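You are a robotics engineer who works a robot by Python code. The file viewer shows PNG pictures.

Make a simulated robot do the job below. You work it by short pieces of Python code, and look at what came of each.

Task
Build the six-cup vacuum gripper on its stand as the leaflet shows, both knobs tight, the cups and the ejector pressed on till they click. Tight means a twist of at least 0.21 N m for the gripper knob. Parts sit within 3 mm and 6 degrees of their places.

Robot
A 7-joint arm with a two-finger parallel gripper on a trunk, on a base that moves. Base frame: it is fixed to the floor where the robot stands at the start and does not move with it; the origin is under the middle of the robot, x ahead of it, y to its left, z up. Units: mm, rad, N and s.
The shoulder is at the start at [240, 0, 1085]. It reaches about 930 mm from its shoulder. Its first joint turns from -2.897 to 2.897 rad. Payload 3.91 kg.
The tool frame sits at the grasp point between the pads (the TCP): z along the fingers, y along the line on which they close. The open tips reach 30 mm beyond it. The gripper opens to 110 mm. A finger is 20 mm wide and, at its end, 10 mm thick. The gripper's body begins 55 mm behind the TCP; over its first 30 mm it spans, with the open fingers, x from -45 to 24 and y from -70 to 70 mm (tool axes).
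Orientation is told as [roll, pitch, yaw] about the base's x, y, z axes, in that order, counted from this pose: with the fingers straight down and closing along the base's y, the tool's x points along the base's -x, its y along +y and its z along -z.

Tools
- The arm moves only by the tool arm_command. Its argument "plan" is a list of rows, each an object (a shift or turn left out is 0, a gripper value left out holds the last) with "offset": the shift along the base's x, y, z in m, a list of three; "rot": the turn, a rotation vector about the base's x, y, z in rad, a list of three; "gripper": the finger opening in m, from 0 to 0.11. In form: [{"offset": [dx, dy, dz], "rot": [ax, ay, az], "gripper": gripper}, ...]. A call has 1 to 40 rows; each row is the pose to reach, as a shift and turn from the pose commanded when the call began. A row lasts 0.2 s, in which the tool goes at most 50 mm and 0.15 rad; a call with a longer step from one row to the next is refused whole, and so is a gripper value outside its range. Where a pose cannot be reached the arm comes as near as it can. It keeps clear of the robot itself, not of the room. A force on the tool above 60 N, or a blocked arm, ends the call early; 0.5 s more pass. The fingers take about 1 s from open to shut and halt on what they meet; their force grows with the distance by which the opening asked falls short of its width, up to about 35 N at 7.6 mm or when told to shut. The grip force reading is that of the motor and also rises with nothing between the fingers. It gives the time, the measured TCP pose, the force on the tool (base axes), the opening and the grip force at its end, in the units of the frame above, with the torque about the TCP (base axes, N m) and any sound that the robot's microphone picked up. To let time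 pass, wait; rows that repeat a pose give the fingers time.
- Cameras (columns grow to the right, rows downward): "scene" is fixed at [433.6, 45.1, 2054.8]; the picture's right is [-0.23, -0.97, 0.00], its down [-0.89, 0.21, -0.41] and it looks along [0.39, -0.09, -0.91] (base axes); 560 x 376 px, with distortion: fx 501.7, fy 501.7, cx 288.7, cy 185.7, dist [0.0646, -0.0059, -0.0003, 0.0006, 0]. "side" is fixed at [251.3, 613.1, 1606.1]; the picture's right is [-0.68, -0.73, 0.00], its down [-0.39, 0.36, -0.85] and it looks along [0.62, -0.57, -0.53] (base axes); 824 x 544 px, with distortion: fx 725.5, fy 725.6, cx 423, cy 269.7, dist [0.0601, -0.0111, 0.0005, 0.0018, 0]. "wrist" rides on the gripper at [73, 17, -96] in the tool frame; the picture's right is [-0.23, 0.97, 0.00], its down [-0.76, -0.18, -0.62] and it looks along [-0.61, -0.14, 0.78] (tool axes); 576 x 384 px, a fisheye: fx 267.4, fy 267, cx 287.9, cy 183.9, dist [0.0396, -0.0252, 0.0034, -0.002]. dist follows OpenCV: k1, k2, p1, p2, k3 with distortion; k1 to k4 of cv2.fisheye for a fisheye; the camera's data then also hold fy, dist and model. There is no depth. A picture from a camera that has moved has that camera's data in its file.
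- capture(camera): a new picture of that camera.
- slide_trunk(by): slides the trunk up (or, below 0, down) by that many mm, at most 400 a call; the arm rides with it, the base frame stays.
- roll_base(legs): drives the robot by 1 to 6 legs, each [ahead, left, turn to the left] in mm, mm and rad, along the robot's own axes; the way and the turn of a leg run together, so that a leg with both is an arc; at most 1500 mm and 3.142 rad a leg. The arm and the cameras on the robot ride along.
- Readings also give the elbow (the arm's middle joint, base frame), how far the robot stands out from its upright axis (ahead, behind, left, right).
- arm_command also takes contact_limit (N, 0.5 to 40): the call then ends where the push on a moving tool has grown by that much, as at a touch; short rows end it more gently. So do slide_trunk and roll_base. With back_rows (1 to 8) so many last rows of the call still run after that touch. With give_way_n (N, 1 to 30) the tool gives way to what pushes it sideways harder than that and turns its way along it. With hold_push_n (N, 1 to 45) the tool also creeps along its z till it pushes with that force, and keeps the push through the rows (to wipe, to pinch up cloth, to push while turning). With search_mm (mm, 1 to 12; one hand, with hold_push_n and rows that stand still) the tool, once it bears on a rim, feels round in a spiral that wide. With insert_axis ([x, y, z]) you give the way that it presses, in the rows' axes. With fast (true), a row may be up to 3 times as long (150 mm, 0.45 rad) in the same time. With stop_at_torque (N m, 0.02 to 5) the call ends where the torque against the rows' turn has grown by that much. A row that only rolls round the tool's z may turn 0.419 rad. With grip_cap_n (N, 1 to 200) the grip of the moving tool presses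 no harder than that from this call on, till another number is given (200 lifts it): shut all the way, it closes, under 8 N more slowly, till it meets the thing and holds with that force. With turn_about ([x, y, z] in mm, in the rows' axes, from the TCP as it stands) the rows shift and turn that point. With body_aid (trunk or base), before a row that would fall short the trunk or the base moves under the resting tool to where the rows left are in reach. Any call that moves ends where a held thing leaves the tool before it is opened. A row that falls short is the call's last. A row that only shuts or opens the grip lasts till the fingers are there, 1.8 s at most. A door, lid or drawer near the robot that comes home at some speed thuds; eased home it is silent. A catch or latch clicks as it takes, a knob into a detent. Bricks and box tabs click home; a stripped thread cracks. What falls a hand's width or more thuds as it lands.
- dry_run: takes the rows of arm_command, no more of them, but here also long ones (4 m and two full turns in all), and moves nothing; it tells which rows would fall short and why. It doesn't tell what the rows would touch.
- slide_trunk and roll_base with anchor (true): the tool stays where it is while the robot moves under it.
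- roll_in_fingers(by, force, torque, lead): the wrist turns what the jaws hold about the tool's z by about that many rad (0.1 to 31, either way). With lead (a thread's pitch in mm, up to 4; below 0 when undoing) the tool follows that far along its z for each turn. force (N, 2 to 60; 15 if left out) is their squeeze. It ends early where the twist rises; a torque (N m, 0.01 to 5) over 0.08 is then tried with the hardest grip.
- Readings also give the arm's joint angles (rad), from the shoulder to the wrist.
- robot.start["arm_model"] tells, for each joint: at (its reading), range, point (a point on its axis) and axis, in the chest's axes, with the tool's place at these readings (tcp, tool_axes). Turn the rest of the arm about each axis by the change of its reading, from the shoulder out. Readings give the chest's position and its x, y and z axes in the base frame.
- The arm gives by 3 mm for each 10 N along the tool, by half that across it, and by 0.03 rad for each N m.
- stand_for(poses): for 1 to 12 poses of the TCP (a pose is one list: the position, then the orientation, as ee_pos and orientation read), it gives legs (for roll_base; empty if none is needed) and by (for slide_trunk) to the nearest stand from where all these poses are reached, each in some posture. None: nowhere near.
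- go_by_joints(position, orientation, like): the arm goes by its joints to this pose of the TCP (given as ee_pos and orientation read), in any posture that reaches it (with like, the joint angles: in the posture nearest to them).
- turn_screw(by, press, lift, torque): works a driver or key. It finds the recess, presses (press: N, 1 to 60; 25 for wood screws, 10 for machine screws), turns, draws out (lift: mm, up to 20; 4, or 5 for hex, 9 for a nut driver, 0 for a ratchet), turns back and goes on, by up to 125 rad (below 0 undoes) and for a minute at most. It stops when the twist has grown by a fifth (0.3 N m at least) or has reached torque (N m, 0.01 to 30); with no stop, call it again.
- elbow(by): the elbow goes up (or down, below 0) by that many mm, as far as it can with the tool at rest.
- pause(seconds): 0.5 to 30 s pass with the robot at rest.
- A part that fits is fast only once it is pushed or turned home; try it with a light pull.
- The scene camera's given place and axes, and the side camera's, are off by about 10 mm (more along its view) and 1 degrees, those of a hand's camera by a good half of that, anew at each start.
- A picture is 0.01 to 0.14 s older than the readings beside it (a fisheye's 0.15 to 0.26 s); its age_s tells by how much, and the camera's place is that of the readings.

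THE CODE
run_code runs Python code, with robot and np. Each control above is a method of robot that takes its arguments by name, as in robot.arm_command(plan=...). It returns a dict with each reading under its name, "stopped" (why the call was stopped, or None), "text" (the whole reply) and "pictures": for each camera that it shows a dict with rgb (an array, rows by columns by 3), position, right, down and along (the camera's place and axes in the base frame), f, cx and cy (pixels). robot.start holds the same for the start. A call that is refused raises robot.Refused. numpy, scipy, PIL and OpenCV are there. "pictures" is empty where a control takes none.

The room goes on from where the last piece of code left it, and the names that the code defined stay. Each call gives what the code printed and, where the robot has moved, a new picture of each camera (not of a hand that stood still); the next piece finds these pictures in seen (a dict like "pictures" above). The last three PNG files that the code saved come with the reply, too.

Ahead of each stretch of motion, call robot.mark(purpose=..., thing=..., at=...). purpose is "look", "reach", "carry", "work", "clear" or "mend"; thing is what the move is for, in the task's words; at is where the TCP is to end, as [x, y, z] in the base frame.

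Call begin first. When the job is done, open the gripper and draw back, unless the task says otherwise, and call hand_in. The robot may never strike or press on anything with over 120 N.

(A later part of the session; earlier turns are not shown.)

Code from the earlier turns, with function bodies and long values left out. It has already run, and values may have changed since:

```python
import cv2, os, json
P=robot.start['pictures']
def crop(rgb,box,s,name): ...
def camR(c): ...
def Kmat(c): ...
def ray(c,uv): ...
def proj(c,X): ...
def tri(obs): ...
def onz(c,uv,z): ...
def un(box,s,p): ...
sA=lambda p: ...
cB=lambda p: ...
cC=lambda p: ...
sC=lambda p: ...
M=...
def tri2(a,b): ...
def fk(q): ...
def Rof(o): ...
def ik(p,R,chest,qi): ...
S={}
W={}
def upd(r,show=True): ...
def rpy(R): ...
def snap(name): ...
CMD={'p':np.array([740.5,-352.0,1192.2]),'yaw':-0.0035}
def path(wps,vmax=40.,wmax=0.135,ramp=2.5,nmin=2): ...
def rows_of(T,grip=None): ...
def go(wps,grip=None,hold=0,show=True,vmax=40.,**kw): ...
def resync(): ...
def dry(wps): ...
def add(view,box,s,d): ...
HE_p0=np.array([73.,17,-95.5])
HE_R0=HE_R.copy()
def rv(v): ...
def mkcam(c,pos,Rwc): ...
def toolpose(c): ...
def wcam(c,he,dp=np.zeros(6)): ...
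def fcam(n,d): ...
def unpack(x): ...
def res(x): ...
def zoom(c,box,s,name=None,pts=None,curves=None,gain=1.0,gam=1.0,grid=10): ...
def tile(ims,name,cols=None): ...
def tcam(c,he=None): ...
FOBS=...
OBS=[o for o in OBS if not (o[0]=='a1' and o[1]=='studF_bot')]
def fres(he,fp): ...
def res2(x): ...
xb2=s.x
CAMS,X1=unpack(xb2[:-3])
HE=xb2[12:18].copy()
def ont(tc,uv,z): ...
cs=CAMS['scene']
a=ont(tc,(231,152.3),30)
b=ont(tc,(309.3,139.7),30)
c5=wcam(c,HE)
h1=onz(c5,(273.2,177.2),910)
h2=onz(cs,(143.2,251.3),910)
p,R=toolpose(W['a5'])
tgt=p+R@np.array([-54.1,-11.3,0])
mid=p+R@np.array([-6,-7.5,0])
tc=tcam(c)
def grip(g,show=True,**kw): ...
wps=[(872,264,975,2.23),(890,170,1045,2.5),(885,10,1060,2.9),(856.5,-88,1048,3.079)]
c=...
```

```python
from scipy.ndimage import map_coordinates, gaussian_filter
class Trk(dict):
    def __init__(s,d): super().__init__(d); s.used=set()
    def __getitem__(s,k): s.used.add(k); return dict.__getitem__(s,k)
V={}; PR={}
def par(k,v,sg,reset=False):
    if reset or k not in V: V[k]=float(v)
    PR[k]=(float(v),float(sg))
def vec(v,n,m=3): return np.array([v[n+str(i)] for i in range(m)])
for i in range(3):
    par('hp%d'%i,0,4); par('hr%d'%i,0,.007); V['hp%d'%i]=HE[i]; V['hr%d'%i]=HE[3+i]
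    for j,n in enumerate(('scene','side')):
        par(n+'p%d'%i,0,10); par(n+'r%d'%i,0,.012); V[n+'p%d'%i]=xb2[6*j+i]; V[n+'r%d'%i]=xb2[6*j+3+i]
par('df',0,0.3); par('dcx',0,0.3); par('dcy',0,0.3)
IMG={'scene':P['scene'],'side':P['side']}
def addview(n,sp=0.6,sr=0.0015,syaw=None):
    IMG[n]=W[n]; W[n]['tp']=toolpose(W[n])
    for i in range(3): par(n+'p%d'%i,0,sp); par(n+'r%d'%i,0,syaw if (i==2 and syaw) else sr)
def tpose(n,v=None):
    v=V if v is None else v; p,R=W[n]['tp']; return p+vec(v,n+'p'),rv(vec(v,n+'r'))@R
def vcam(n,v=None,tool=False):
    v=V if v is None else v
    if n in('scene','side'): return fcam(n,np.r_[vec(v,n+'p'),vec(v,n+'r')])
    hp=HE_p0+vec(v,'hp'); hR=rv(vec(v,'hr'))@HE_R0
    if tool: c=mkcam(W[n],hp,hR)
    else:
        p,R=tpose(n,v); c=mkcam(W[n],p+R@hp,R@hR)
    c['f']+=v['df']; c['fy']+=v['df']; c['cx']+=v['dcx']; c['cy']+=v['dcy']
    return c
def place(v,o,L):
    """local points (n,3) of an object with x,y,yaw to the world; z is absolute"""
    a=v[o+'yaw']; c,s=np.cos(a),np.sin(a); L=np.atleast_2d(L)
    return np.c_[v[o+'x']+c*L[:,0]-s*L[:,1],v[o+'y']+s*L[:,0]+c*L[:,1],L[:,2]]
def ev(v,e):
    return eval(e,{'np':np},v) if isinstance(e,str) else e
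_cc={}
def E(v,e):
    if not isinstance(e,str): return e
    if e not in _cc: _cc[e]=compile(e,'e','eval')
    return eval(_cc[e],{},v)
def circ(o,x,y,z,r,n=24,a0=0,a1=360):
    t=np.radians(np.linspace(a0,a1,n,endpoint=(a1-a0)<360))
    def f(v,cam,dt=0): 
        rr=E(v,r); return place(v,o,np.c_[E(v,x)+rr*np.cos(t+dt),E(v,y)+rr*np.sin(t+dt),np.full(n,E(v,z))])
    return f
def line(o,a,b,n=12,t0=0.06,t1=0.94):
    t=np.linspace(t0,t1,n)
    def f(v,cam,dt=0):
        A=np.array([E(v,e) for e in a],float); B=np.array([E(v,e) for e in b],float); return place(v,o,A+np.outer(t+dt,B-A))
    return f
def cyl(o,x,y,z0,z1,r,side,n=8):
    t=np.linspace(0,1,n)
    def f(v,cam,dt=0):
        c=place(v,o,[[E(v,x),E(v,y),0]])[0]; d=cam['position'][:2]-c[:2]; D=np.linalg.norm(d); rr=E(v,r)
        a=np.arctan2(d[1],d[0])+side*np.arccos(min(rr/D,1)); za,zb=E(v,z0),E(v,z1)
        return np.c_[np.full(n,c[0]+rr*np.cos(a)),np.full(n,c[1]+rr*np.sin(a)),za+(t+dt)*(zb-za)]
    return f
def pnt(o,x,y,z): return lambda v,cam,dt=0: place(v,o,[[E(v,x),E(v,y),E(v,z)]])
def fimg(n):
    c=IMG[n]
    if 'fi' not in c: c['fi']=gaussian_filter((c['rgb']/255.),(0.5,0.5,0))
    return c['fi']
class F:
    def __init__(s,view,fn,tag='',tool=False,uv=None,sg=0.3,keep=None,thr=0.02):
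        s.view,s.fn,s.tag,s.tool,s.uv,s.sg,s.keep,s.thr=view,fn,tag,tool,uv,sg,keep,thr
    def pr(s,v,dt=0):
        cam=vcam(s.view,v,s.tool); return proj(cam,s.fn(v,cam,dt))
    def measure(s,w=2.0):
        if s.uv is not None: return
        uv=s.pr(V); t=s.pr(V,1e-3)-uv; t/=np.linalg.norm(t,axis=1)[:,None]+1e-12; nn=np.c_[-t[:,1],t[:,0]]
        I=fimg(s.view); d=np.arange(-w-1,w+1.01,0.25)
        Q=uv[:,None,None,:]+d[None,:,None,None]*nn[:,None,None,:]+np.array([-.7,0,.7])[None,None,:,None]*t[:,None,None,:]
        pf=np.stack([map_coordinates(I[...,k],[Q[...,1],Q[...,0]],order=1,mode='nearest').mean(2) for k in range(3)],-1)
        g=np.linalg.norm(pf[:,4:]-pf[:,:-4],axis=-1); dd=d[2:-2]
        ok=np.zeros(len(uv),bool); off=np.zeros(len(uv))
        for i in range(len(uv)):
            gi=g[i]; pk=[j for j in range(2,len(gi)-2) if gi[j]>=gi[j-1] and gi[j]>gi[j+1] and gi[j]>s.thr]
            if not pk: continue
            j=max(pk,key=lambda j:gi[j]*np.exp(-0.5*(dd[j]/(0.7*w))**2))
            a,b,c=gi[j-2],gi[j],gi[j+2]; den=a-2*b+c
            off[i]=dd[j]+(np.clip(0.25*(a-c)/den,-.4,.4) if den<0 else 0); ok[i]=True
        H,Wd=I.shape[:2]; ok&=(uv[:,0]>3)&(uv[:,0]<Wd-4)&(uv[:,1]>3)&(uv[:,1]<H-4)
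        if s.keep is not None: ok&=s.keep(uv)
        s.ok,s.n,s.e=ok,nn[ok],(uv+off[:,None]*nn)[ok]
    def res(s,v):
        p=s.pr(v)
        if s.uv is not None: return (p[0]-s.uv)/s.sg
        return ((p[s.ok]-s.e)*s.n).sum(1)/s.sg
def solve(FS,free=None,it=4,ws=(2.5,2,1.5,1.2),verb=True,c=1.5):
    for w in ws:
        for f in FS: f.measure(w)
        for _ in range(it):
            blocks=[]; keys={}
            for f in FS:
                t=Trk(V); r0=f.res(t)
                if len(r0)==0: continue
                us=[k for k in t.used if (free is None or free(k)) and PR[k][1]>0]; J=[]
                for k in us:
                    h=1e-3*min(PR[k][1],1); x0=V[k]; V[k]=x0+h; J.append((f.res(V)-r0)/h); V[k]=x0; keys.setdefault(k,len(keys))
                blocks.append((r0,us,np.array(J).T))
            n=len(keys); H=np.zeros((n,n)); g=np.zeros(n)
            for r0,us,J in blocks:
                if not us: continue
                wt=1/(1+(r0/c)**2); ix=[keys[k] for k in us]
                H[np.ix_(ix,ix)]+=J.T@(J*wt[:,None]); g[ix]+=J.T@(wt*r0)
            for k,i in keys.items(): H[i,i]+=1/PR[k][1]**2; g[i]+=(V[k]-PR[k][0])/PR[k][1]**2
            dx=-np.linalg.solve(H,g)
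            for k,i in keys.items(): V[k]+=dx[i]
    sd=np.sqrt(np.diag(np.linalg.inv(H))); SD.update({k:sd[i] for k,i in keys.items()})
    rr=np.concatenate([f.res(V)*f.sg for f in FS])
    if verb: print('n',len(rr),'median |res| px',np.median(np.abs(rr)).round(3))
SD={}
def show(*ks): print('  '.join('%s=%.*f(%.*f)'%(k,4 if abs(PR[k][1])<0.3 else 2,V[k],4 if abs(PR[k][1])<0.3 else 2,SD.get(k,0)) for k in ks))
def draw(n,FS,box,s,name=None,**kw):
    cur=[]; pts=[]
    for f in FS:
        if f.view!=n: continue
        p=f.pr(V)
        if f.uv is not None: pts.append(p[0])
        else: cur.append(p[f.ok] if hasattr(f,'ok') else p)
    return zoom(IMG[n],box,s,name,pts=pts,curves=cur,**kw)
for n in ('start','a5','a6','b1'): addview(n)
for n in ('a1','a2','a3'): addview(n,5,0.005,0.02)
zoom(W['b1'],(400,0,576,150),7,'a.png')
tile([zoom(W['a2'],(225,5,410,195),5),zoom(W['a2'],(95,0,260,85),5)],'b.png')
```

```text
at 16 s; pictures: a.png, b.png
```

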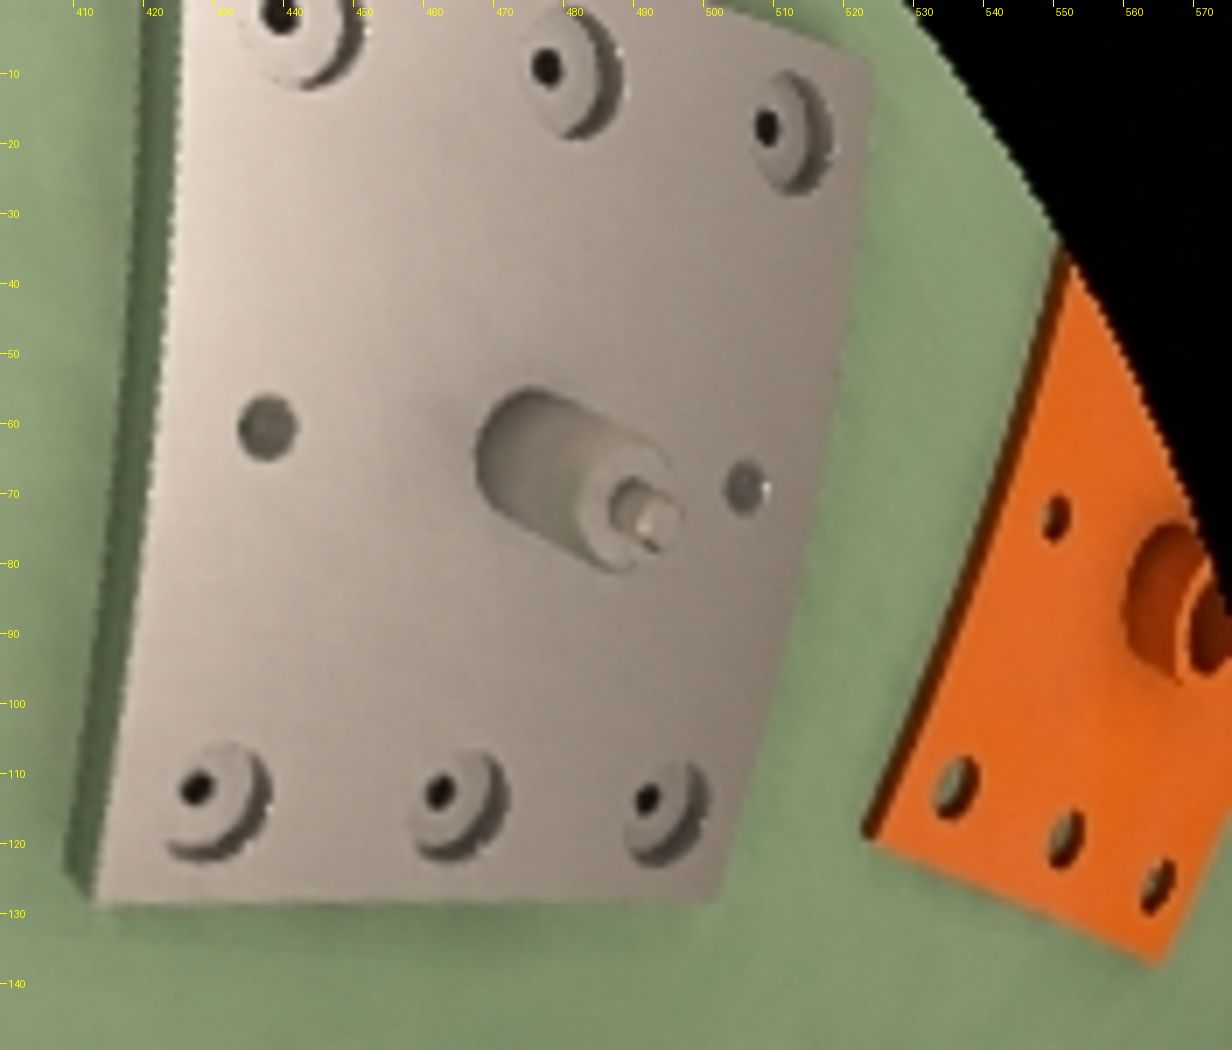

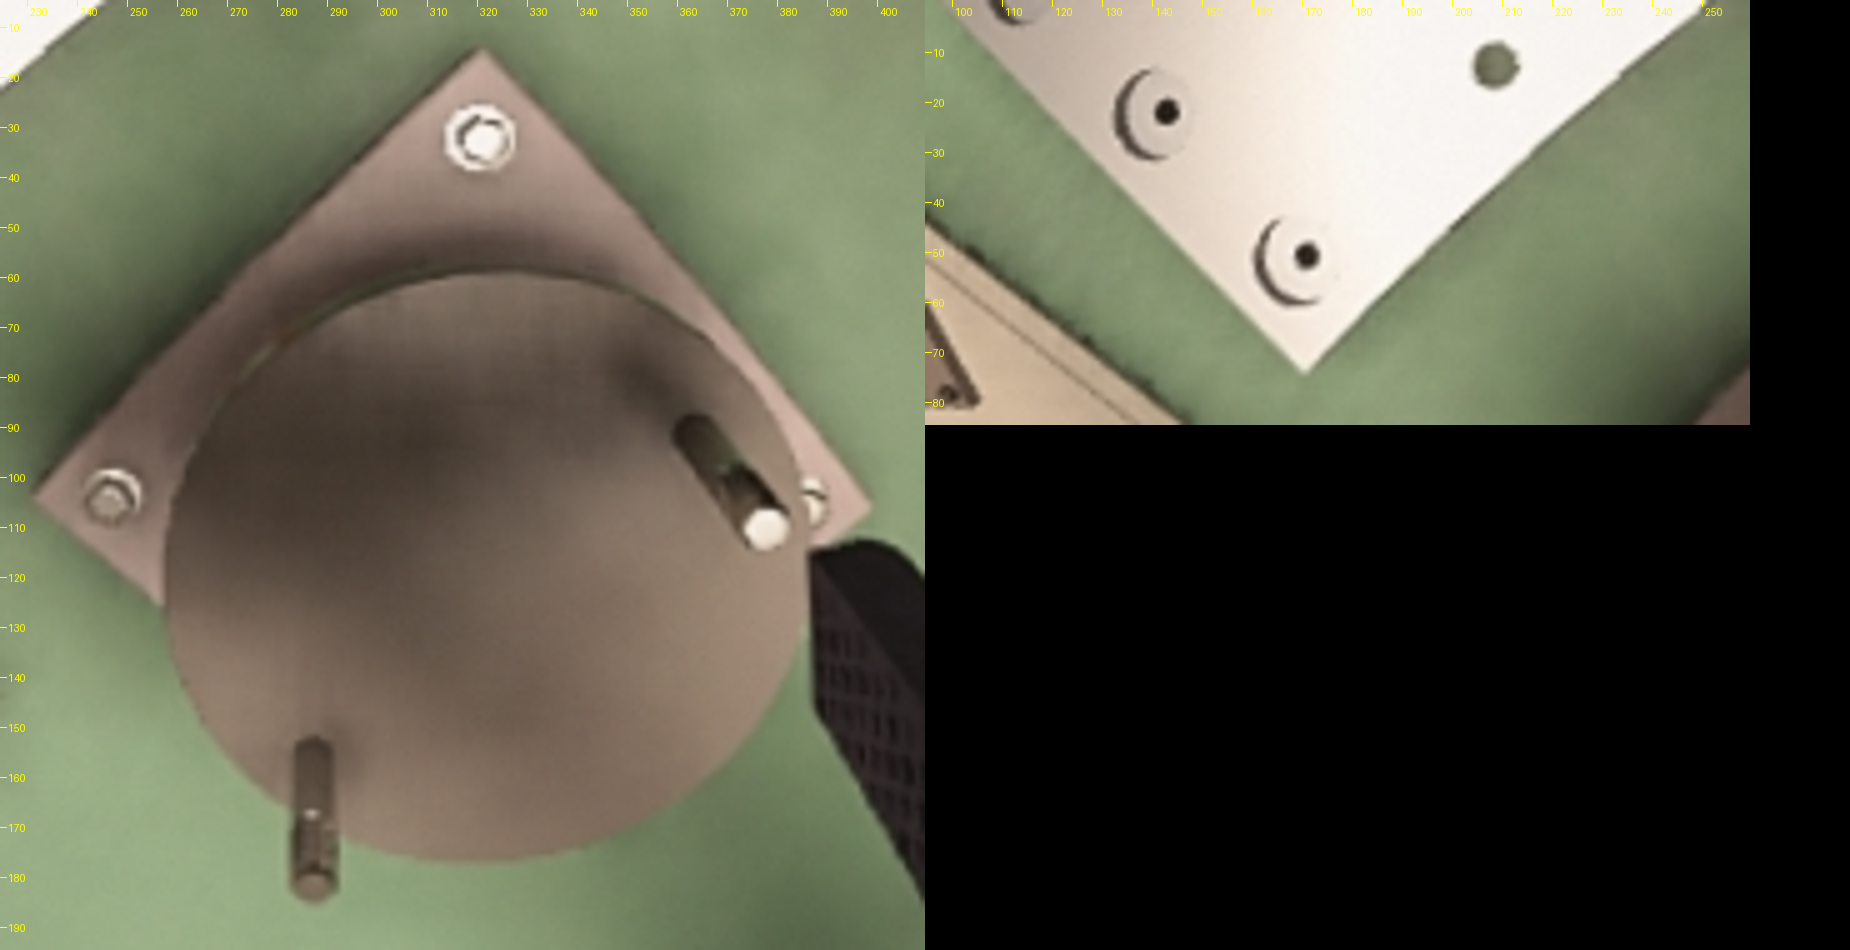

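```python
def obj(o,x,y,yaw,s=50): par(o+'x',x,s,True); par(o+'y',y,s,True); par(o+'yaw',yaw,0.2,True)
obj('s',856.5,-88,-0.062); obj('g',844,-274.5,1.375); obj('o',804.5,-454,1.185); obj('t',1060,326,-0.066)
obj('p',897,219,2.275-np.pi); obj('q',871.5,266.5,2.22-np.pi); obj('h',-1,0,0)
for k,(m,s_) in dict(tz=(900.2,0.5),sb=(65,3),sbt=(5.5,2),sr=(58,3),sdz=(960,5),sdt=(10,3),hs=(45,1),stz=(1000,5),str_=(4,.5),
   ga=(63,3),gb=(73,3),gt=(10,2),gr=(5,1),cby=(55,3),cbx=(45,2),cbr=(9,2),cbd=(4,2),cbh=(2.3,1),gpr=(10,2),gph=(25,5),gnh=(32,5),gnr=(4,1),
   oa=(63,3),ob=(73,3),ot=(4,2),orr=(5,1),osr=(6.5,2),oR=(15,2),oRi=(11,2),oh=(15,4),
   ta=(210,5),tb=(310,5),tt=(4,2),pa=(58,2),pb=(21.8,0.25),pt=(9,2),pr=(5,1),hz=(23,3),fw=(10,.7),fg=(0,.3),fz=(30,.3)).items(): par(k,m,s_,True)
obj('I',0,0,0); PR['Ix']=(0,0); PR['Iy']=(0,0); PR['Iyaw']=(0,0)
PT={'studF_top':pnt('s','hs',0,'stz'),'studN_top':pnt('s','-hs',0,'stz'),
 'baseNL':pnt('s','-sb','sb','tz+sbt'),'baseNR':pnt('s','-sb','-sb','tz+sbt'),'baseFL':pnt('s','sb','sb','tz+sbt'),'baseFR':pnt('s','sb','-sb','tz+sbt'),
 'gNL':pnt('g','ga','gb','tz+gt'),'gFL':pnt('g','ga','-gb','tz+gt'),'gNR':pnt('g','-ga','gb','tz+gt'),'gFR':pnt('g','-ga','-gb','tz+gt'),'ghL':pnt('g','hs',0,'tz+gt'),'ghR':pnt('g','-hs',0,'tz+gt'),
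 'oNL':pnt('o','oa','ob','tz+ot'),'oFL':pnt('o','oa','-ob','tz+ot'),'oNR':pnt('o','-oa','ob','tz+ot'),'oFR':pnt('o','-oa','-ob','tz+ot'),'ohL':pnt('o','hs',0,'tz+ot'),'ohR':pnt('o','-hs',0,'tz+ot'),'oring':pnt('o',0,0,'tz+ot+oh'),
 'trayNL':pnt('t',0,0,'tz+tt'),'trayNR':pnt('t',0,'-tb','tz+tt'),'trayFL':pnt('t','ta',0,'tz+tt'),'sphF':pnt('p','hs',0,'tz+pt'),'sphN':pnt('p','-hs',0,'tz+pt')}
PF=[]
for v_,k,uv in OBS:
    if k in PT and v_!='start': PF.append(F(v_,PT[k],k,uv=np.array(uv),sg=0.4))
def addp(view,d,tool=False,sg=0.4):
    for k,uv in d.items(): PF.append(F(view,PT[k],k,tool=tool,uv=np.array(uv,float),sg=sg))
addp('a2',dict(baseFR=(231.2,104)))
addp('b1',dict(baseFL=(199.3,36.9),baseFR=(348.6,2.2),baseNR=(364.6,134.6),gNL=(412.5,128.5),gNR=(501.7,128.5),gFR=(524,8.8),ghL=(437.6,60.6),ghR=(505.8,69.2),oNL=(524,119.8),oNR=(565,137.3),ohL=(550.4,73.5)))
PT.update(qF=pnt('q','hs',0,'tz+pt'),qN=pnt('q','-hs',0,'tz+pt'),hF=pnt('h','hs',0,'hz'),hN=pnt('h','-hs',0,'hz'))
addp('a5',dict(qF=(273.2,177.2),trayNL=(38.5,178))); addp('a6',dict(qF=(264,74.2),qN=(303.7,217.6))); addp('b1',dict(hF=(262,74.3),hN=(302.4,217.7)),tool=True)
PF+=[F('a6',pnt('q',sx+'pa',sy+'pb','tz+pt'),uv=np.array(uv),sg=.4) for sx,sy,uv in [('','',(208.5,61)),('','-',(307,35.5)),('-','',(274.8,236.3)),('-','-',(340.2,225.3))]]
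PF+=[F('b1',pnt('h',sx+'pa',sy+'pb','hz'),tool=True,uv=np.array(uv),sg=.4) for sx,sy,uv in [('','-',(206.7,60.8)),('','',(304.8,35.5)),('-','-',(273.5,236))]]
FF=[F('a1',pnt('I','%d*fw'%sx,'%d*(%f+fg)'%(sy,g/2),'fz'),'finger',tool=True,uv=np.array(uv),sg=0.4) for g,sx,sy,uv in FOBS]
solve(PF+FF,ws=(2,2),c=3)
def rep():
    show('hp0','hp1','hp2','hr0','hr1','hr2','df','dcx','dcy','fw','fg','fz'); show('sx','sy','syaw','hs','sb','sbt','sr','sdz','stz','tz'); show('gx','gy','gyaw','ga','gb','gt','gr','cbx','cby','cbr','cbd','gpr','gph'); show('ox','oy','oyaw','oa','ob','ot','orr','osr','oR','oRi','oh'); show('tx','ty','tyaw','ta','tb','tt'); show('pa','pb','pt','pr','hx','hy','hyaw','hz')
def repv(*ns):
    for n in ns: print(n,vec(V,n+'p').round(2),vec(V,n+'r').round(4))
rep(); repv('a1','a2','a3','a5','a6','b1','scene','side')
for f in PF+FF:
    e=f.res(V)*f.sg
    if np.abs(e).max()>0.8: print(f.view,f.tag,e)
```

```text
n 220 median |res| px 0.116
hp0=-1.32(0.47)  hp1=-0.43(0.39)  hp2=2.23(0.66)  hr0=-0.0086(0.0022)  hr1=0.0030(0.0027)  hr2=-0.0055(0.0021)  df=-0.01(0.28)  dcx=-0.03(0.29)  dcy=0.03(0.29)  fw=9.46(0.10)  fg=0.37(0.21)  fz=29.94(0.29)
sx=855.59(0.71)  sy=-91.38(0.64)  syaw=-0.0672(0.0026)  hs=44.98(0.17)  sb=64.18(0.22)  sbt=5.01(0.79)  sr=58.00(0.00)  sdz=960.00(0.00)  stz=998.67(0.78)  tz=900.08(0.47)
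gx=841.86(0.89)  gy=-276.79(0.96)  gyaw=1.3674(0.0026)  ga=62.09(0.27)  gb=71.80(0.29)  gt=9.34(0.82)  gr=5.00(0.00)  cbx=45.00(0.00)  cby=55.00(0.00)  cbr=9.00(0.00)  cbd=4.00(0.00)  gpr=10.00(0.00)  gph=25.00(0.00)
ox=801.78(1.20)  oy=-455.11(1.48)  oyaw=1.1762(0.0030)  oa=62.30(0.31)  ob=72.17(0.35)  ot=2.32(0.95)  orr=5.00(0.00)  osr=6.50(0.00)  oR=15.00(0.00)  oRi=11.00(0.00)  oh=14.30(0.72)
tx=1059.68(1.26)  ty=318.21(1.24)  tyaw=-0.0670(0.0027)  ta=208.83(1.34)  tb=308.81(1.08)  tt=3.47(0.90)
pa=57.57(0.27)  pb=21.7312(0.1231)  pt=10.45(0.78)  pr=5.00(0.00)  hx=-0.84(0.43)  hy=-0.29(0.17)  hyaw=-0.0028(0.0028)  hz=23.00(0.75)
a1 [-1.13 -1.08  0.69] [ 0.0004 -0.0026 -0.0012]
a2 [-0.08 -4.72  2.42] [-0.0025  0.0019 -0.0135]
a3 [-0.66 -4.86  2.65] [ 0.0004 -0.0013 -0.0087]
a5 [-0.68  0.   -0.37] [-0.0003  0.0006  0.0002]
a6 [ 0.3  -0.08  0.3 ] [0.0001 0.0001 0.0001]
b1 [0.43 0.21 0.19] [-0.0006 -0.0002 -0.0008]
scene [ 0.27  3.92 -3.32] [-0.0013 -0.0008  0.0061]
side [-6.88  4.96 -1.14] [-0.0116  0.0115  0.0015]
side baseFL [-0.1134 -0.8108]
side gFL [-0.0458 -0.8035]
side gNL [ 0.192  -0.9564]
at 16 s; pictures: none, as the robot has not moved
```

```python
from scipy.spatial import ConvexHull
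def hullmask(cam,pts,shape,dil=3,m=None):
    uv=proj(cam,np.array(pts,float)); m=np.zeros(shape,np.uint8) if m is None else m
    h=cv2.convexHull(np.round(uv).astype(np.int32)); t=np.zeros(shape,np.uint8); cv2.fillConvexPoly(t,h,1)
    if dil: t=cv2.dilate(t,np.ones((2*dil+1,2*dil+1),np.uint8))
    m|=t; return m
def boxpts(xs,ys,zs): return [[x,y,z] for x in xs for y in ys for z in zs]
def cylpts(c,r,zs): return [[c[0]+r*np.cos(a),c[1]+r*np.sin(a),z] for a in np.linspace(0,6.28,24) for z in zs]
def handmask(n,dil=3):
    tc=vcam(n,tool=True); g=W[n]['gw']/2; m=np.zeros((384,576),np.uint8)
    for s_ in (-1,1):
        hullmask(tc,boxpts((-10,10),(s_*g,s_*(g+10)),(30,8)),m.shape,dil,m)
        hullmask(tc,boxpts((-11,11),(s_*g,s_*(g+17)),(12,-45)),m.shape,dil,m)
    cv2.fillPoly(m,[np.array([[80,320],[100,262],[200,256],[300,245],[400,229],[482,209],[520,280],[575,383],[0,383]],np.int32)],1)
    yy,xx=np.mgrid[:384,:576]; m[np.hypot(xx-288,yy-184)>296]=1
    return m
def keepof(m): return lambda uv: m[np.clip(np.round(uv[:,1]).astype(int),0,m.shape[0]-1),np.clip(np.round(uv[:,0]).astype(int),0,m.shape[1]-1)]==0
def rect(view,o,a,b,z,keep=None,tool=False,n=14,which=(0,1,2,3),thick=None,sg=0.3):
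    """top edges of a rectangle; an edge whose side face shows only as a thin strip is left out"""
    C=[(a,b),('-'+a,b),('-'+a,'-'+b),(a,'-'+b)]; out=[]
    for i in which:
        p,q=C[i],C[(i+1)%4]; f=F(view,line(o,(p[0],p[1],z),(q[0],q[1],z),n),o+'edge%d'%i,tool,keep=keep,sg=sg)
        if thick is not None:
            cam=vcam(view,tool=tool); X=f.fn(V,cam); mid=X[n//2]; cen=place(V,o,[[0,0,E(V,z)]])[0]
            faces=(cam['position']-mid)[:2]@(mid-cen)[:2]>0
            if faces:
                dz=np.array([0,0,thick if tool else -thick]); u=proj(cam,[mid,mid+dz,X[n//2+1]]); t=u[2]-u[0]; t/=np.linalg.norm(t); wd=abs((u[1]-u[0])@[-t[1],t[0]])
                if wd<3.2: continue
        out.append(f)
    return out
def plate_feats(view,o,keep,z,tool=False,cb=True):
    if o[0]=='g':
        out=rect(view,o,'ga','gb',z,keep,tool,thick=10)+[F(view,circ(o,s_+'hs',0,z,'gr',14),'ghole',tool,keep=keep) for s_ in ('','-')]
        zz=z+('+cbd' if tool else '-cbd')
        if cb: out+=[F(view,circ(o,x,y,zz,'cbh',8),'cbh',tool,keep=keep,thr=0.06) for x in ('-cbx',0,'cbx') for y in ('cby','-cby')]
    else:
        out=rect(view,o,'oa','ob',z,keep,tool,thick=3)+[F(view,circ(o,s_+'hs',0,z,'orr',14),'ohole',tool,keep=keep) for s_ in ('','-')]
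        if cb: out+=[F(view,circ(o,x,y,z,'osr',12),'osh',tool,keep=keep) for x in ('-cbx',0,'cbx') for y in ('cby','-cby')]
    return out
# points that start the disc and the counterbores
PF2=[F('b1',pnt('g',x,y,'tz+gt-cbd'),uv=np.array(uv),sg=.4) for x,y,uv in [('cbx','cby',(427.6,112.1)),(0,'cby',(462.4,112.7)),('-cbx','cby',(491.9,113.6)),(0,'-cby',(477.6,9.1)),('-cbx','-cby',(509,17.8))]]
PF2+=[F('a2',pnt('g',x,y,'tz+gt-cbd'),uv=np.array(uv),sg=.4) for x,y,uv in [('cbx','-cby',(170.8,50.6)),(0,'-cby',(142.8,21.8))]]
PF2+=[F(v_,pnt('s',x,0,'sdz'),uv=np.array(uv),sg=.7) for v_,x,uv in [('a2','-hs',(363,91.3)),('a2','hs',(287.2,155.5)),('side','hs',M['studF_bot'][1]),('side','-hs',M['studN_bot'][1])]]
solve(PF+PF2+FF,ws=(2,),c=3); show('sdz','cbx','cby','cbd')
def discpts(): return cylpts((V['sx'],V['sy']),V['sr'],(V['sdz'],V['sdz']-V['sdt']))
def studpts(s_): return cylpts(place(V,'s',[[s_*V['hs'],0,0]])[0],4,(V['sdz'],V['stz']))
def disc_feat(n,keep):
    cam=vcam(n); d=cam['position'][:2]-[V['sx'],V['sy']]; a=np.degrees(np.arctan2(d[1],d[0])-V['syaw']); D=np.linalg.norm(d)
    h=np.degrees(np.arccos(min(1,V['sr']/D)))
    return F(n,circ('s',0,0,'sdz','sr',50,a+h+3,a+357-h),'disc',keep=keep)
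EF=[]
for n in ('a1','a2','b1','side','scene'):
    sh=IMG[n]['rgb'].shape[:2]; cam=vcam(n)
    m=handmask(n) if n in W else np.zeros(sh,np.uint8)
    if n=='b1': m=hullmask(vcam(n,tool=True),boxpts((-59,57),(-22,22),(23,33)),sh,3,m)
    for s_ in (-1,1): m2=hullmask(cam,studpts(s_),sh,2,m.copy() if s_==-1 else m2)
    EF.append(disc_feat(n,keepof(m2)))
    m3=hullmask(cam,discpts(),sh,3,m2.copy())
    EF+=rect(n,'s','sb','sb','tz+sbt',keepof(m3),thick=5)
    EF+=plate_feats(n,'g',keepof(m),'tz+gt',cb=n in('a2','b1'))
    if n!='a2': EF+=plate_feats(n,'o',keepof(m),'tz+ot',cb=n in ('a1','b1'))
for x in ('hs','-hs'):
    EF+=[F('a2',cyl('s',x,0,'sdz+6','stz-8','str_',sd_),'stud') for sd_ in (-1,1)]
for n,o,tool,z in (('a3','p',False,'tz+pt'),('a6','q',False,'tz+pt'),('b1','h',True,'hz')):
    k=keepof(handmask(n,1)); EF+=rect(n,o,'pa','pb',z,k,tool,thick=10)+[F(n,circ(o,x,0,z,'pr',20),'phole',tool) for x in ('hs','-hs')]
solve(PF+PF2+FF+EF,ws=(3,2,1.5,1.2),it=3); rep(); repv('a1','a2','a3','a5','a6','b1','scene','side'); show('cbh','str_')
draw('b1',EF,(190,0,576,250),4,'a.png'); draw('a2',EF,(100,0,420,200),4,'b.png')
```

```text
n 242 median |res| px 0.119
sdz=959.26(0.97)  cbx=44.53(0.32)  cby=56.03(0.27)  cbd=5.50(0.39)
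n 1351 median |res| px 0.12
hp0=-1.11(0.39)  hp1=-0.32(0.30)  hp2=2.56(0.63)  hr0=-0.0088(0.0017)  hr1=0.0009(0.0017)  hr2=-0.0040(0.0020)  df=-0.02(0.24)  dcx=0.00(0.28)  dcy=0.05(0.26)  fw=9.53(0.12)  fg=0.34(0.21)  fz=29.96(0.29)
sx=855.34(0.65)  sy=-91.50(0.57)  syaw=-0.0654(0.0023)  hs=44.94(0.14)  sb=64.05(0.20)  sbt=5.71(0.75)  sr=57.78(0.18)  sdz=958.09(0.69)  stz=998.29(0.73)  tz=900.15(0.47)
gx=841.51(0.83)  gy=-276.37(0.85)  gyaw=1.3677(0.0021)  ga=62.00(0.19)  gb=71.88(0.22)  gt=10.09(0.74)  gr=4.27(0.04)  cbx=44.44(0.15)  cby=55.90(0.17)  cbr=9.00(0.00)  cbd=5.73(0.12)  gpr=10.00(0.00)  gph=25.00(0.00)
ox=801.40(1.14)  oy=-454.36(1.30)  oyaw=1.1767(0.0022)  oa=61.97(0.22)  ob=71.85(0.23)  ot=3.32(0.80)  orr=4.28(0.07)  osr=6.52(0.06)  oR=15.00(0.00)  oRi=11.00(0.00)  oh=13.91(0.71)
tx=1058.90(1.26)  ty=317.78(1.16)  tyaw=-0.0652(0.0027)  ta=208.79(1.28)  tb=308.51(1.02)  tt=2.45(0.85)
pa=57.75(0.19)  pb=21.8870(0.0779)  pt=10.15(0.73)  pr=5.01(0.03)  hx=-0.86(0.37)  hy=-0.23(0.13)  hyaw=0.0000(0.0021)  hz=22.60(0.63)
a1 [-1.57 -0.08  0.38] [-0.0014 -0.0011  0.    ]
a2 [-0.48 -4.43  1.81] [-0.0057  0.0025 -0.0132]
a3 [-0.69 -5.53  1.23] [ 0.0044  0.0026 -0.0055]
a5 [-0.75 -0.1  -0.49] [-0.0004  0.0008  0.    ]
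a6 [ 0.4  -0.11 -0.11] [0.0003 0.0006 0.0001]
b1 [0.4  0.34 0.68] [-0.0002 -0.0006 -0.0006]
scene [ 4.81  1.61 -2.59] [0.0002 0.0027 0.0065]
side [-5.54  4.14 -0.78] [-0.0123  0.0141  0.0025]
cbh=2.57(0.05)  str_=3.80(0.05)
at 16 s; pictures: a.png, b.png
```

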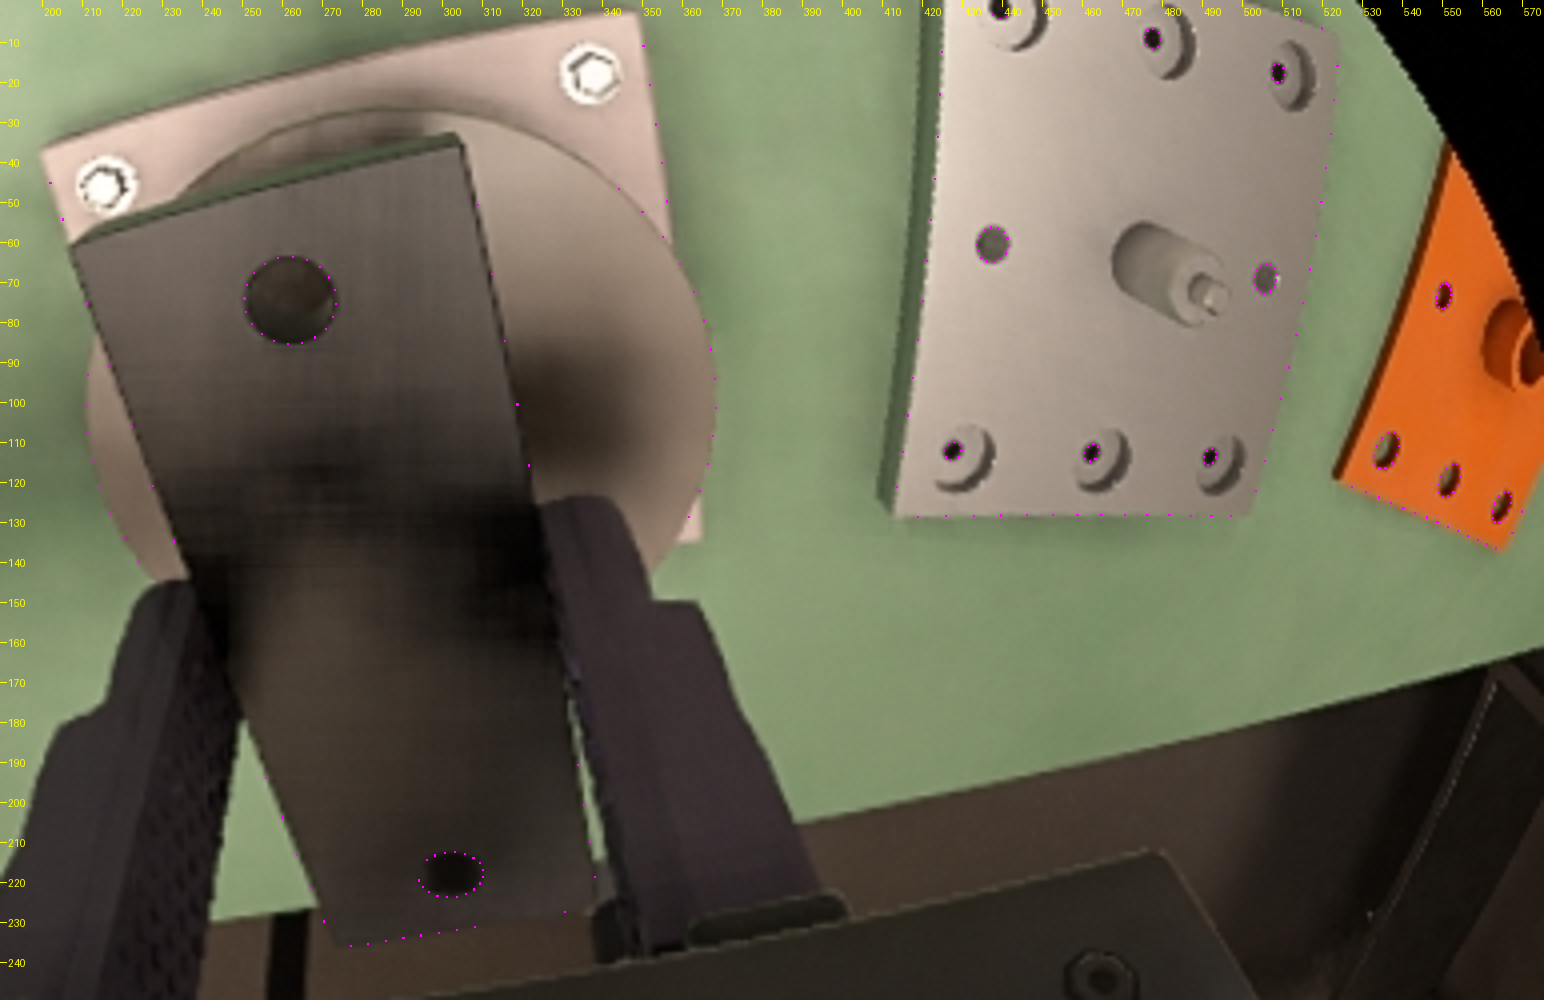

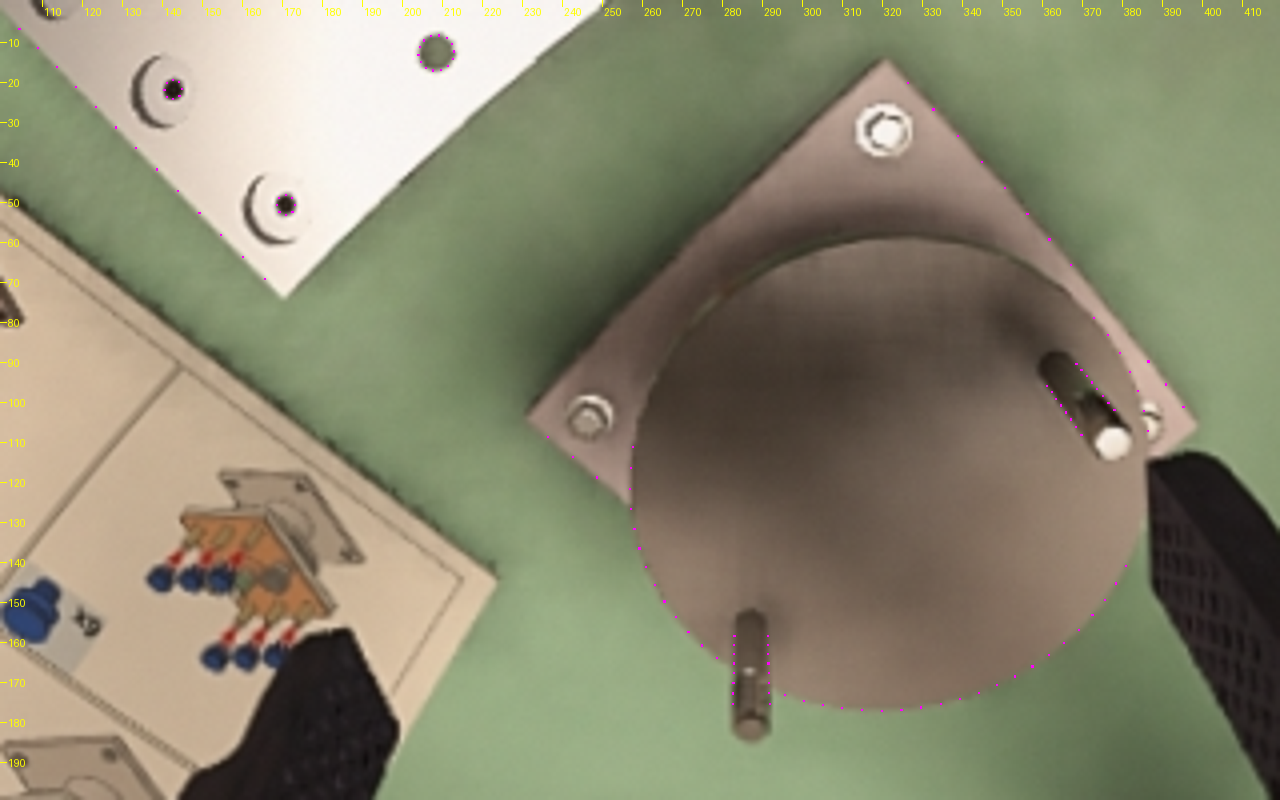

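```python
def yaw_of(R,near):
    y=rpy(R)[2]; return y+2*np.pi*np.round((near-y)/(2*np.pi))
def held_err(n,o='h',zt=33,tgt='s',mod=np.pi):
    """shift and turn that brings the held object's middle over the target's"""
    p,R=tpose(n); c=p+R@[V[o+'x'],V[o+'y'],zt]; d=R@[np.cos(V[o+'yaw']),np.sin(V[o+'yaw']),0]
    dy=(V[tgt+'yaw']-np.arctan2(d[1],d[0])+mod/2)%mod-mod/2
    return np.array([V[tgt+'x']-c[0],V[tgt+'y']-c[1]]),dy,c[2],rpy(R)[:2]
e,dy,zb,tl=held_err('b1'); print(e,dy,zb,tl,CMD)
robot.mark(purpose='carry',thing='spacer',at=[855,-91.5,991])
r=go([(CMD['p'][0]+e[0],CMD['p'][1]+e[1],CMD['p'][2]-(zb-1001),CMD['yaw']+dy)],hold=2)
def stand_feats(n,m,base=True):
    sh=m.shape; cam=vcam(n); m2=m.copy()
    for s_ in (-1,1): hullmask(cam,studpts(s_),sh,2,m2)
    out=[disc_feat(n,keepof(m2))]
    m3=hullmask(cam,discpts(),sh,3,m2.copy())
    if base: out+=rect(n,'s','sb','sb','tz+sbt',keepof(m3),thick=5)
    return out
def look(n):
    snap(n); addview(n); return W[n]
def own(n): return lambda k:k[:-2]==n and k[-2] in 'pr'
look('b2')
m=hullmask(vcam('b2',tool=True),boxpts((-59,57),(-22,22),(23,33)),(384,576),3,handmask('b2'))
E2=stand_feats('b2',m)+plate_feats('b2','g',keepof(m),'tz+gt')+plate_feats('b2','o',keepof(m),'tz+ot')
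solve(E2,free=own('b2'),ws=(4,2,1.2)); repv('b2'); print(held_err('b2'),tpose('b2')[0],CMD)
draw('b2',E2,(190,0,576,250),4,'a.png')
```

```text
[ 0.1984 -3.4942] -0.003500556609668637 1014.235657416202 [ 0.0005 -0.0002] {'p': array([ 856.5,  -88. , 1048. ]), 'yaw': 3.079}
time_s: 17.0 | ee_pos: [858.0, -91.8, 1033.4] | orientation: [0.001, -0.002, 3.078] | force: [0.0, 0.2, -1.8] | mean force: [0.13, -0.07, -2.02] | moment: [0.0, 0.02, 0.0] | grip_width: 43.2 | gripper_force: 35.1 | joint angles: [-0.843, 1.916, 1.155, 2.414, 1.035, 1.569, -1.587] | elbow: [858.3, 270.9, 1220.5] | joints allow a turn about the tool's z of: [4.712, -1.571]
   fk [ 857.39  -92.55 1033.99] [ 0.0018 -0.0018  3.0803] chest [ 508.3   42.5 1085.7]
n 212 median |res| px 0.117
b2 [-0.36 -0.04  0.72] [0.0033 0.0001 0.0014]
(array([-1.0871,  0.3669]), np.float64(-0.004319206289374211), np.float64(1001.4119979158962), array([-0.0019, -0.0022])) [ 857.3335  -92.2147 1034.4095] {'p': array([ 856.6984,  -91.4942, 1034.7643]), 'yaw': 3.0754994433903313}
at 17 s; pictures: scene, wrist, side, a.png
```

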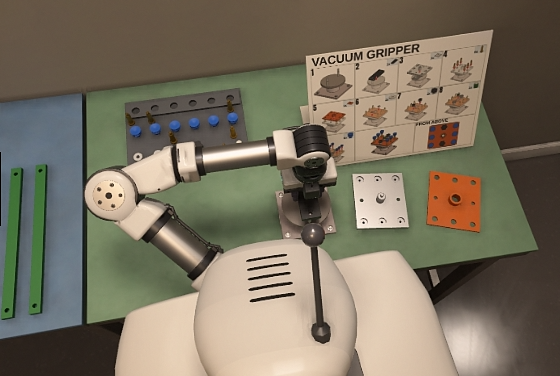

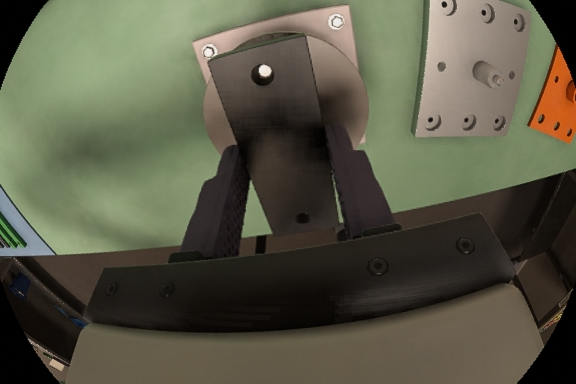

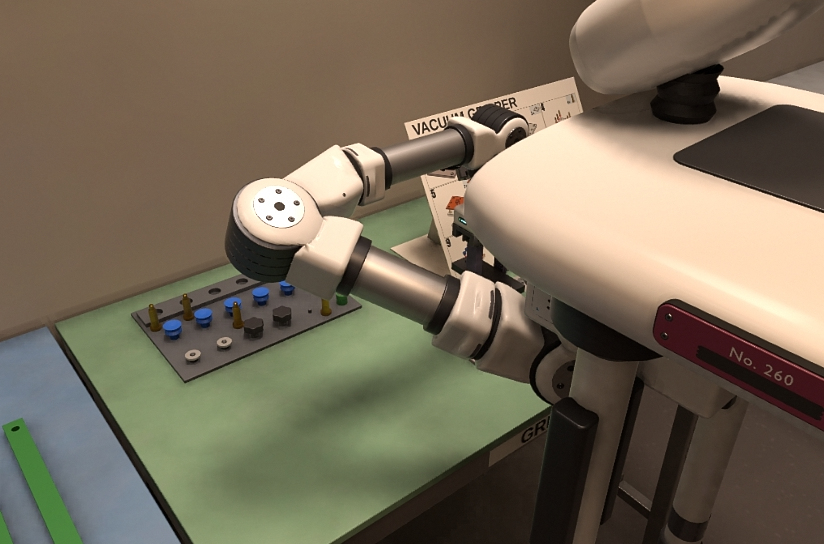

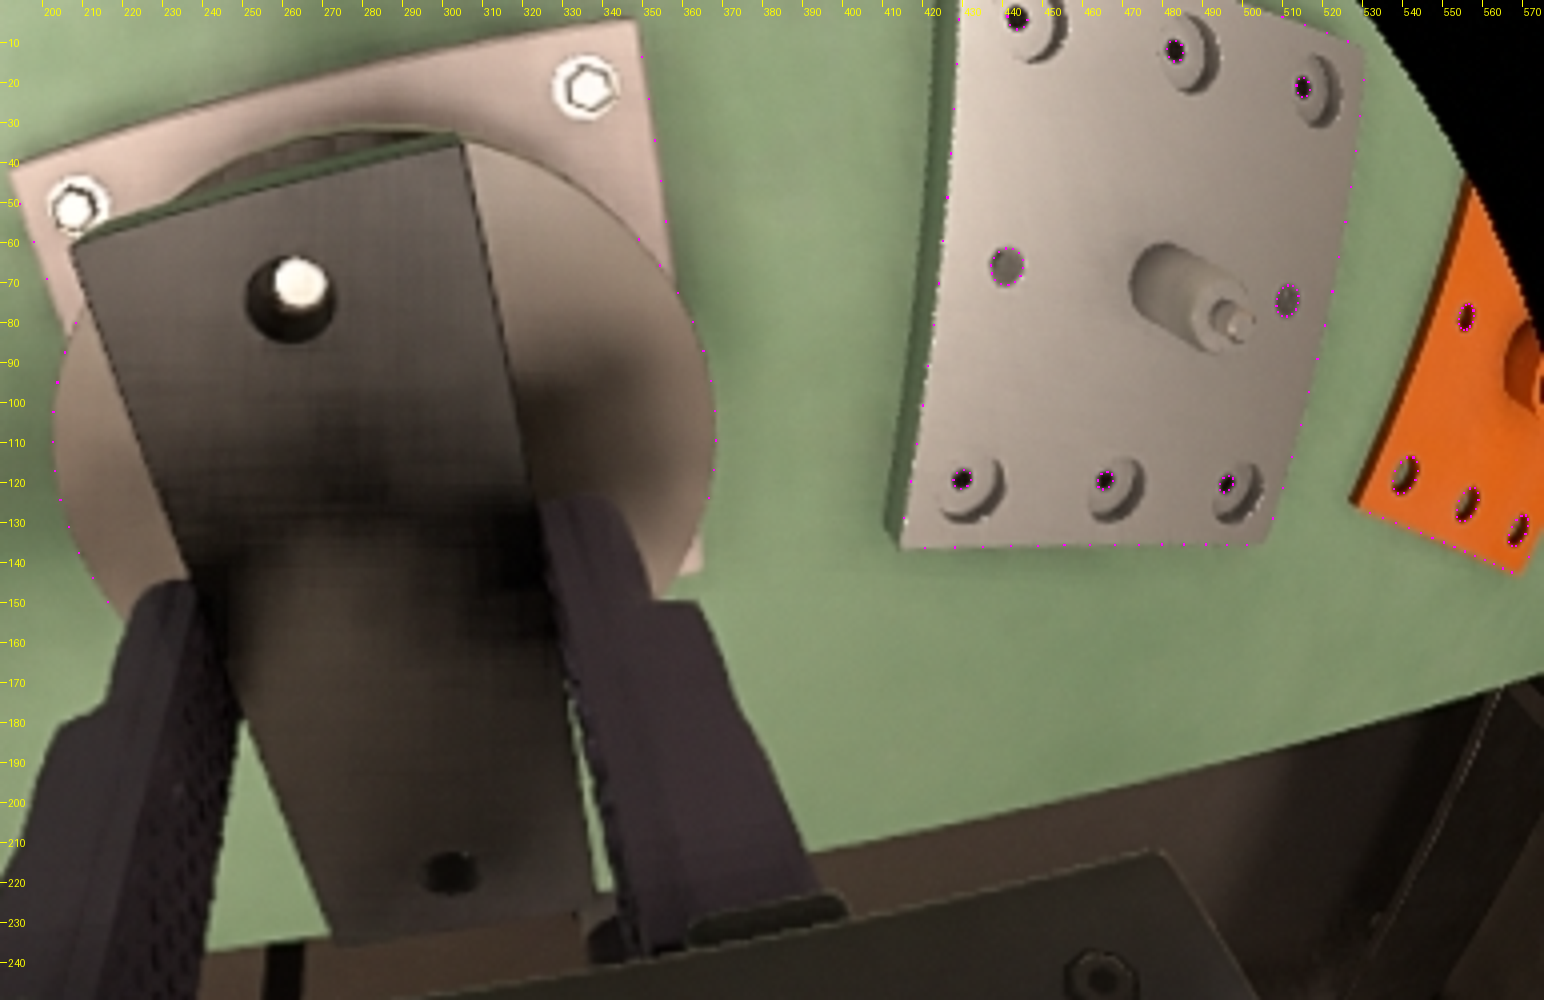

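```python
e,dy,zb,tl=held_err('b2')
x,y,yw=CMD['p'][0]+e[0],CMD['p'][1]+e[1],CMD['yaw']+dy
def line_rows(pts,grip=None,show=True,**kw):
    T=np.array(pts,float); r=upd(robot.arm_command(plan=rows_of(T,grip),**kw),show)
    if r['stopped'] is None: CMD['p']=T[-1,:3].copy(); CMD['yaw']=float(T[-1,3])
    else: print('STOPPED',r['stopped']); resync()
    return r
r=line_rows([(x,y,z,yw) for z in (1033,1030,1026,1021,1016,1011,1006,1001,996,993,991,990,990,990)],contact_limit=7)
look('b3'); zoom(W['b3'],(160,0,420,250),4,'a.png')
```

```text
time_s: 20.1 | ee_pos: [855.0, -90.5, 993.7] | orientation: [0.002, 0.001, 3.073] | force: [-0.4, 0.6, 0.6] | moment: [-0.01, -0.07, 0.01] | grip_width: 43.2 | gripper_force: 34.8 | joint angles: [-0.833, 1.88, 1.264, 2.473, 1.143, 1.51, -1.609] | elbow: [860.7, 271.7, 1203.2] | joints allow a turn about the tool's z of: [4.712, -1.396] | stopped in row 13: the force on the tool changed by as much as was asked; the commanded pose now lies on the row's line, as far along as the tool got
   fk [856.37 -90.09 992.36] [0.0003 0.0005 3.0717] chest [ 509.    44.2 1084.7]
STOPPED stopped in row 13: the force on the tool changed by as much as was asked; the commanded pose now lies on the row's line, as far along as the tool got
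at 20 s; pictures: scene, wrist, side, a.png
```

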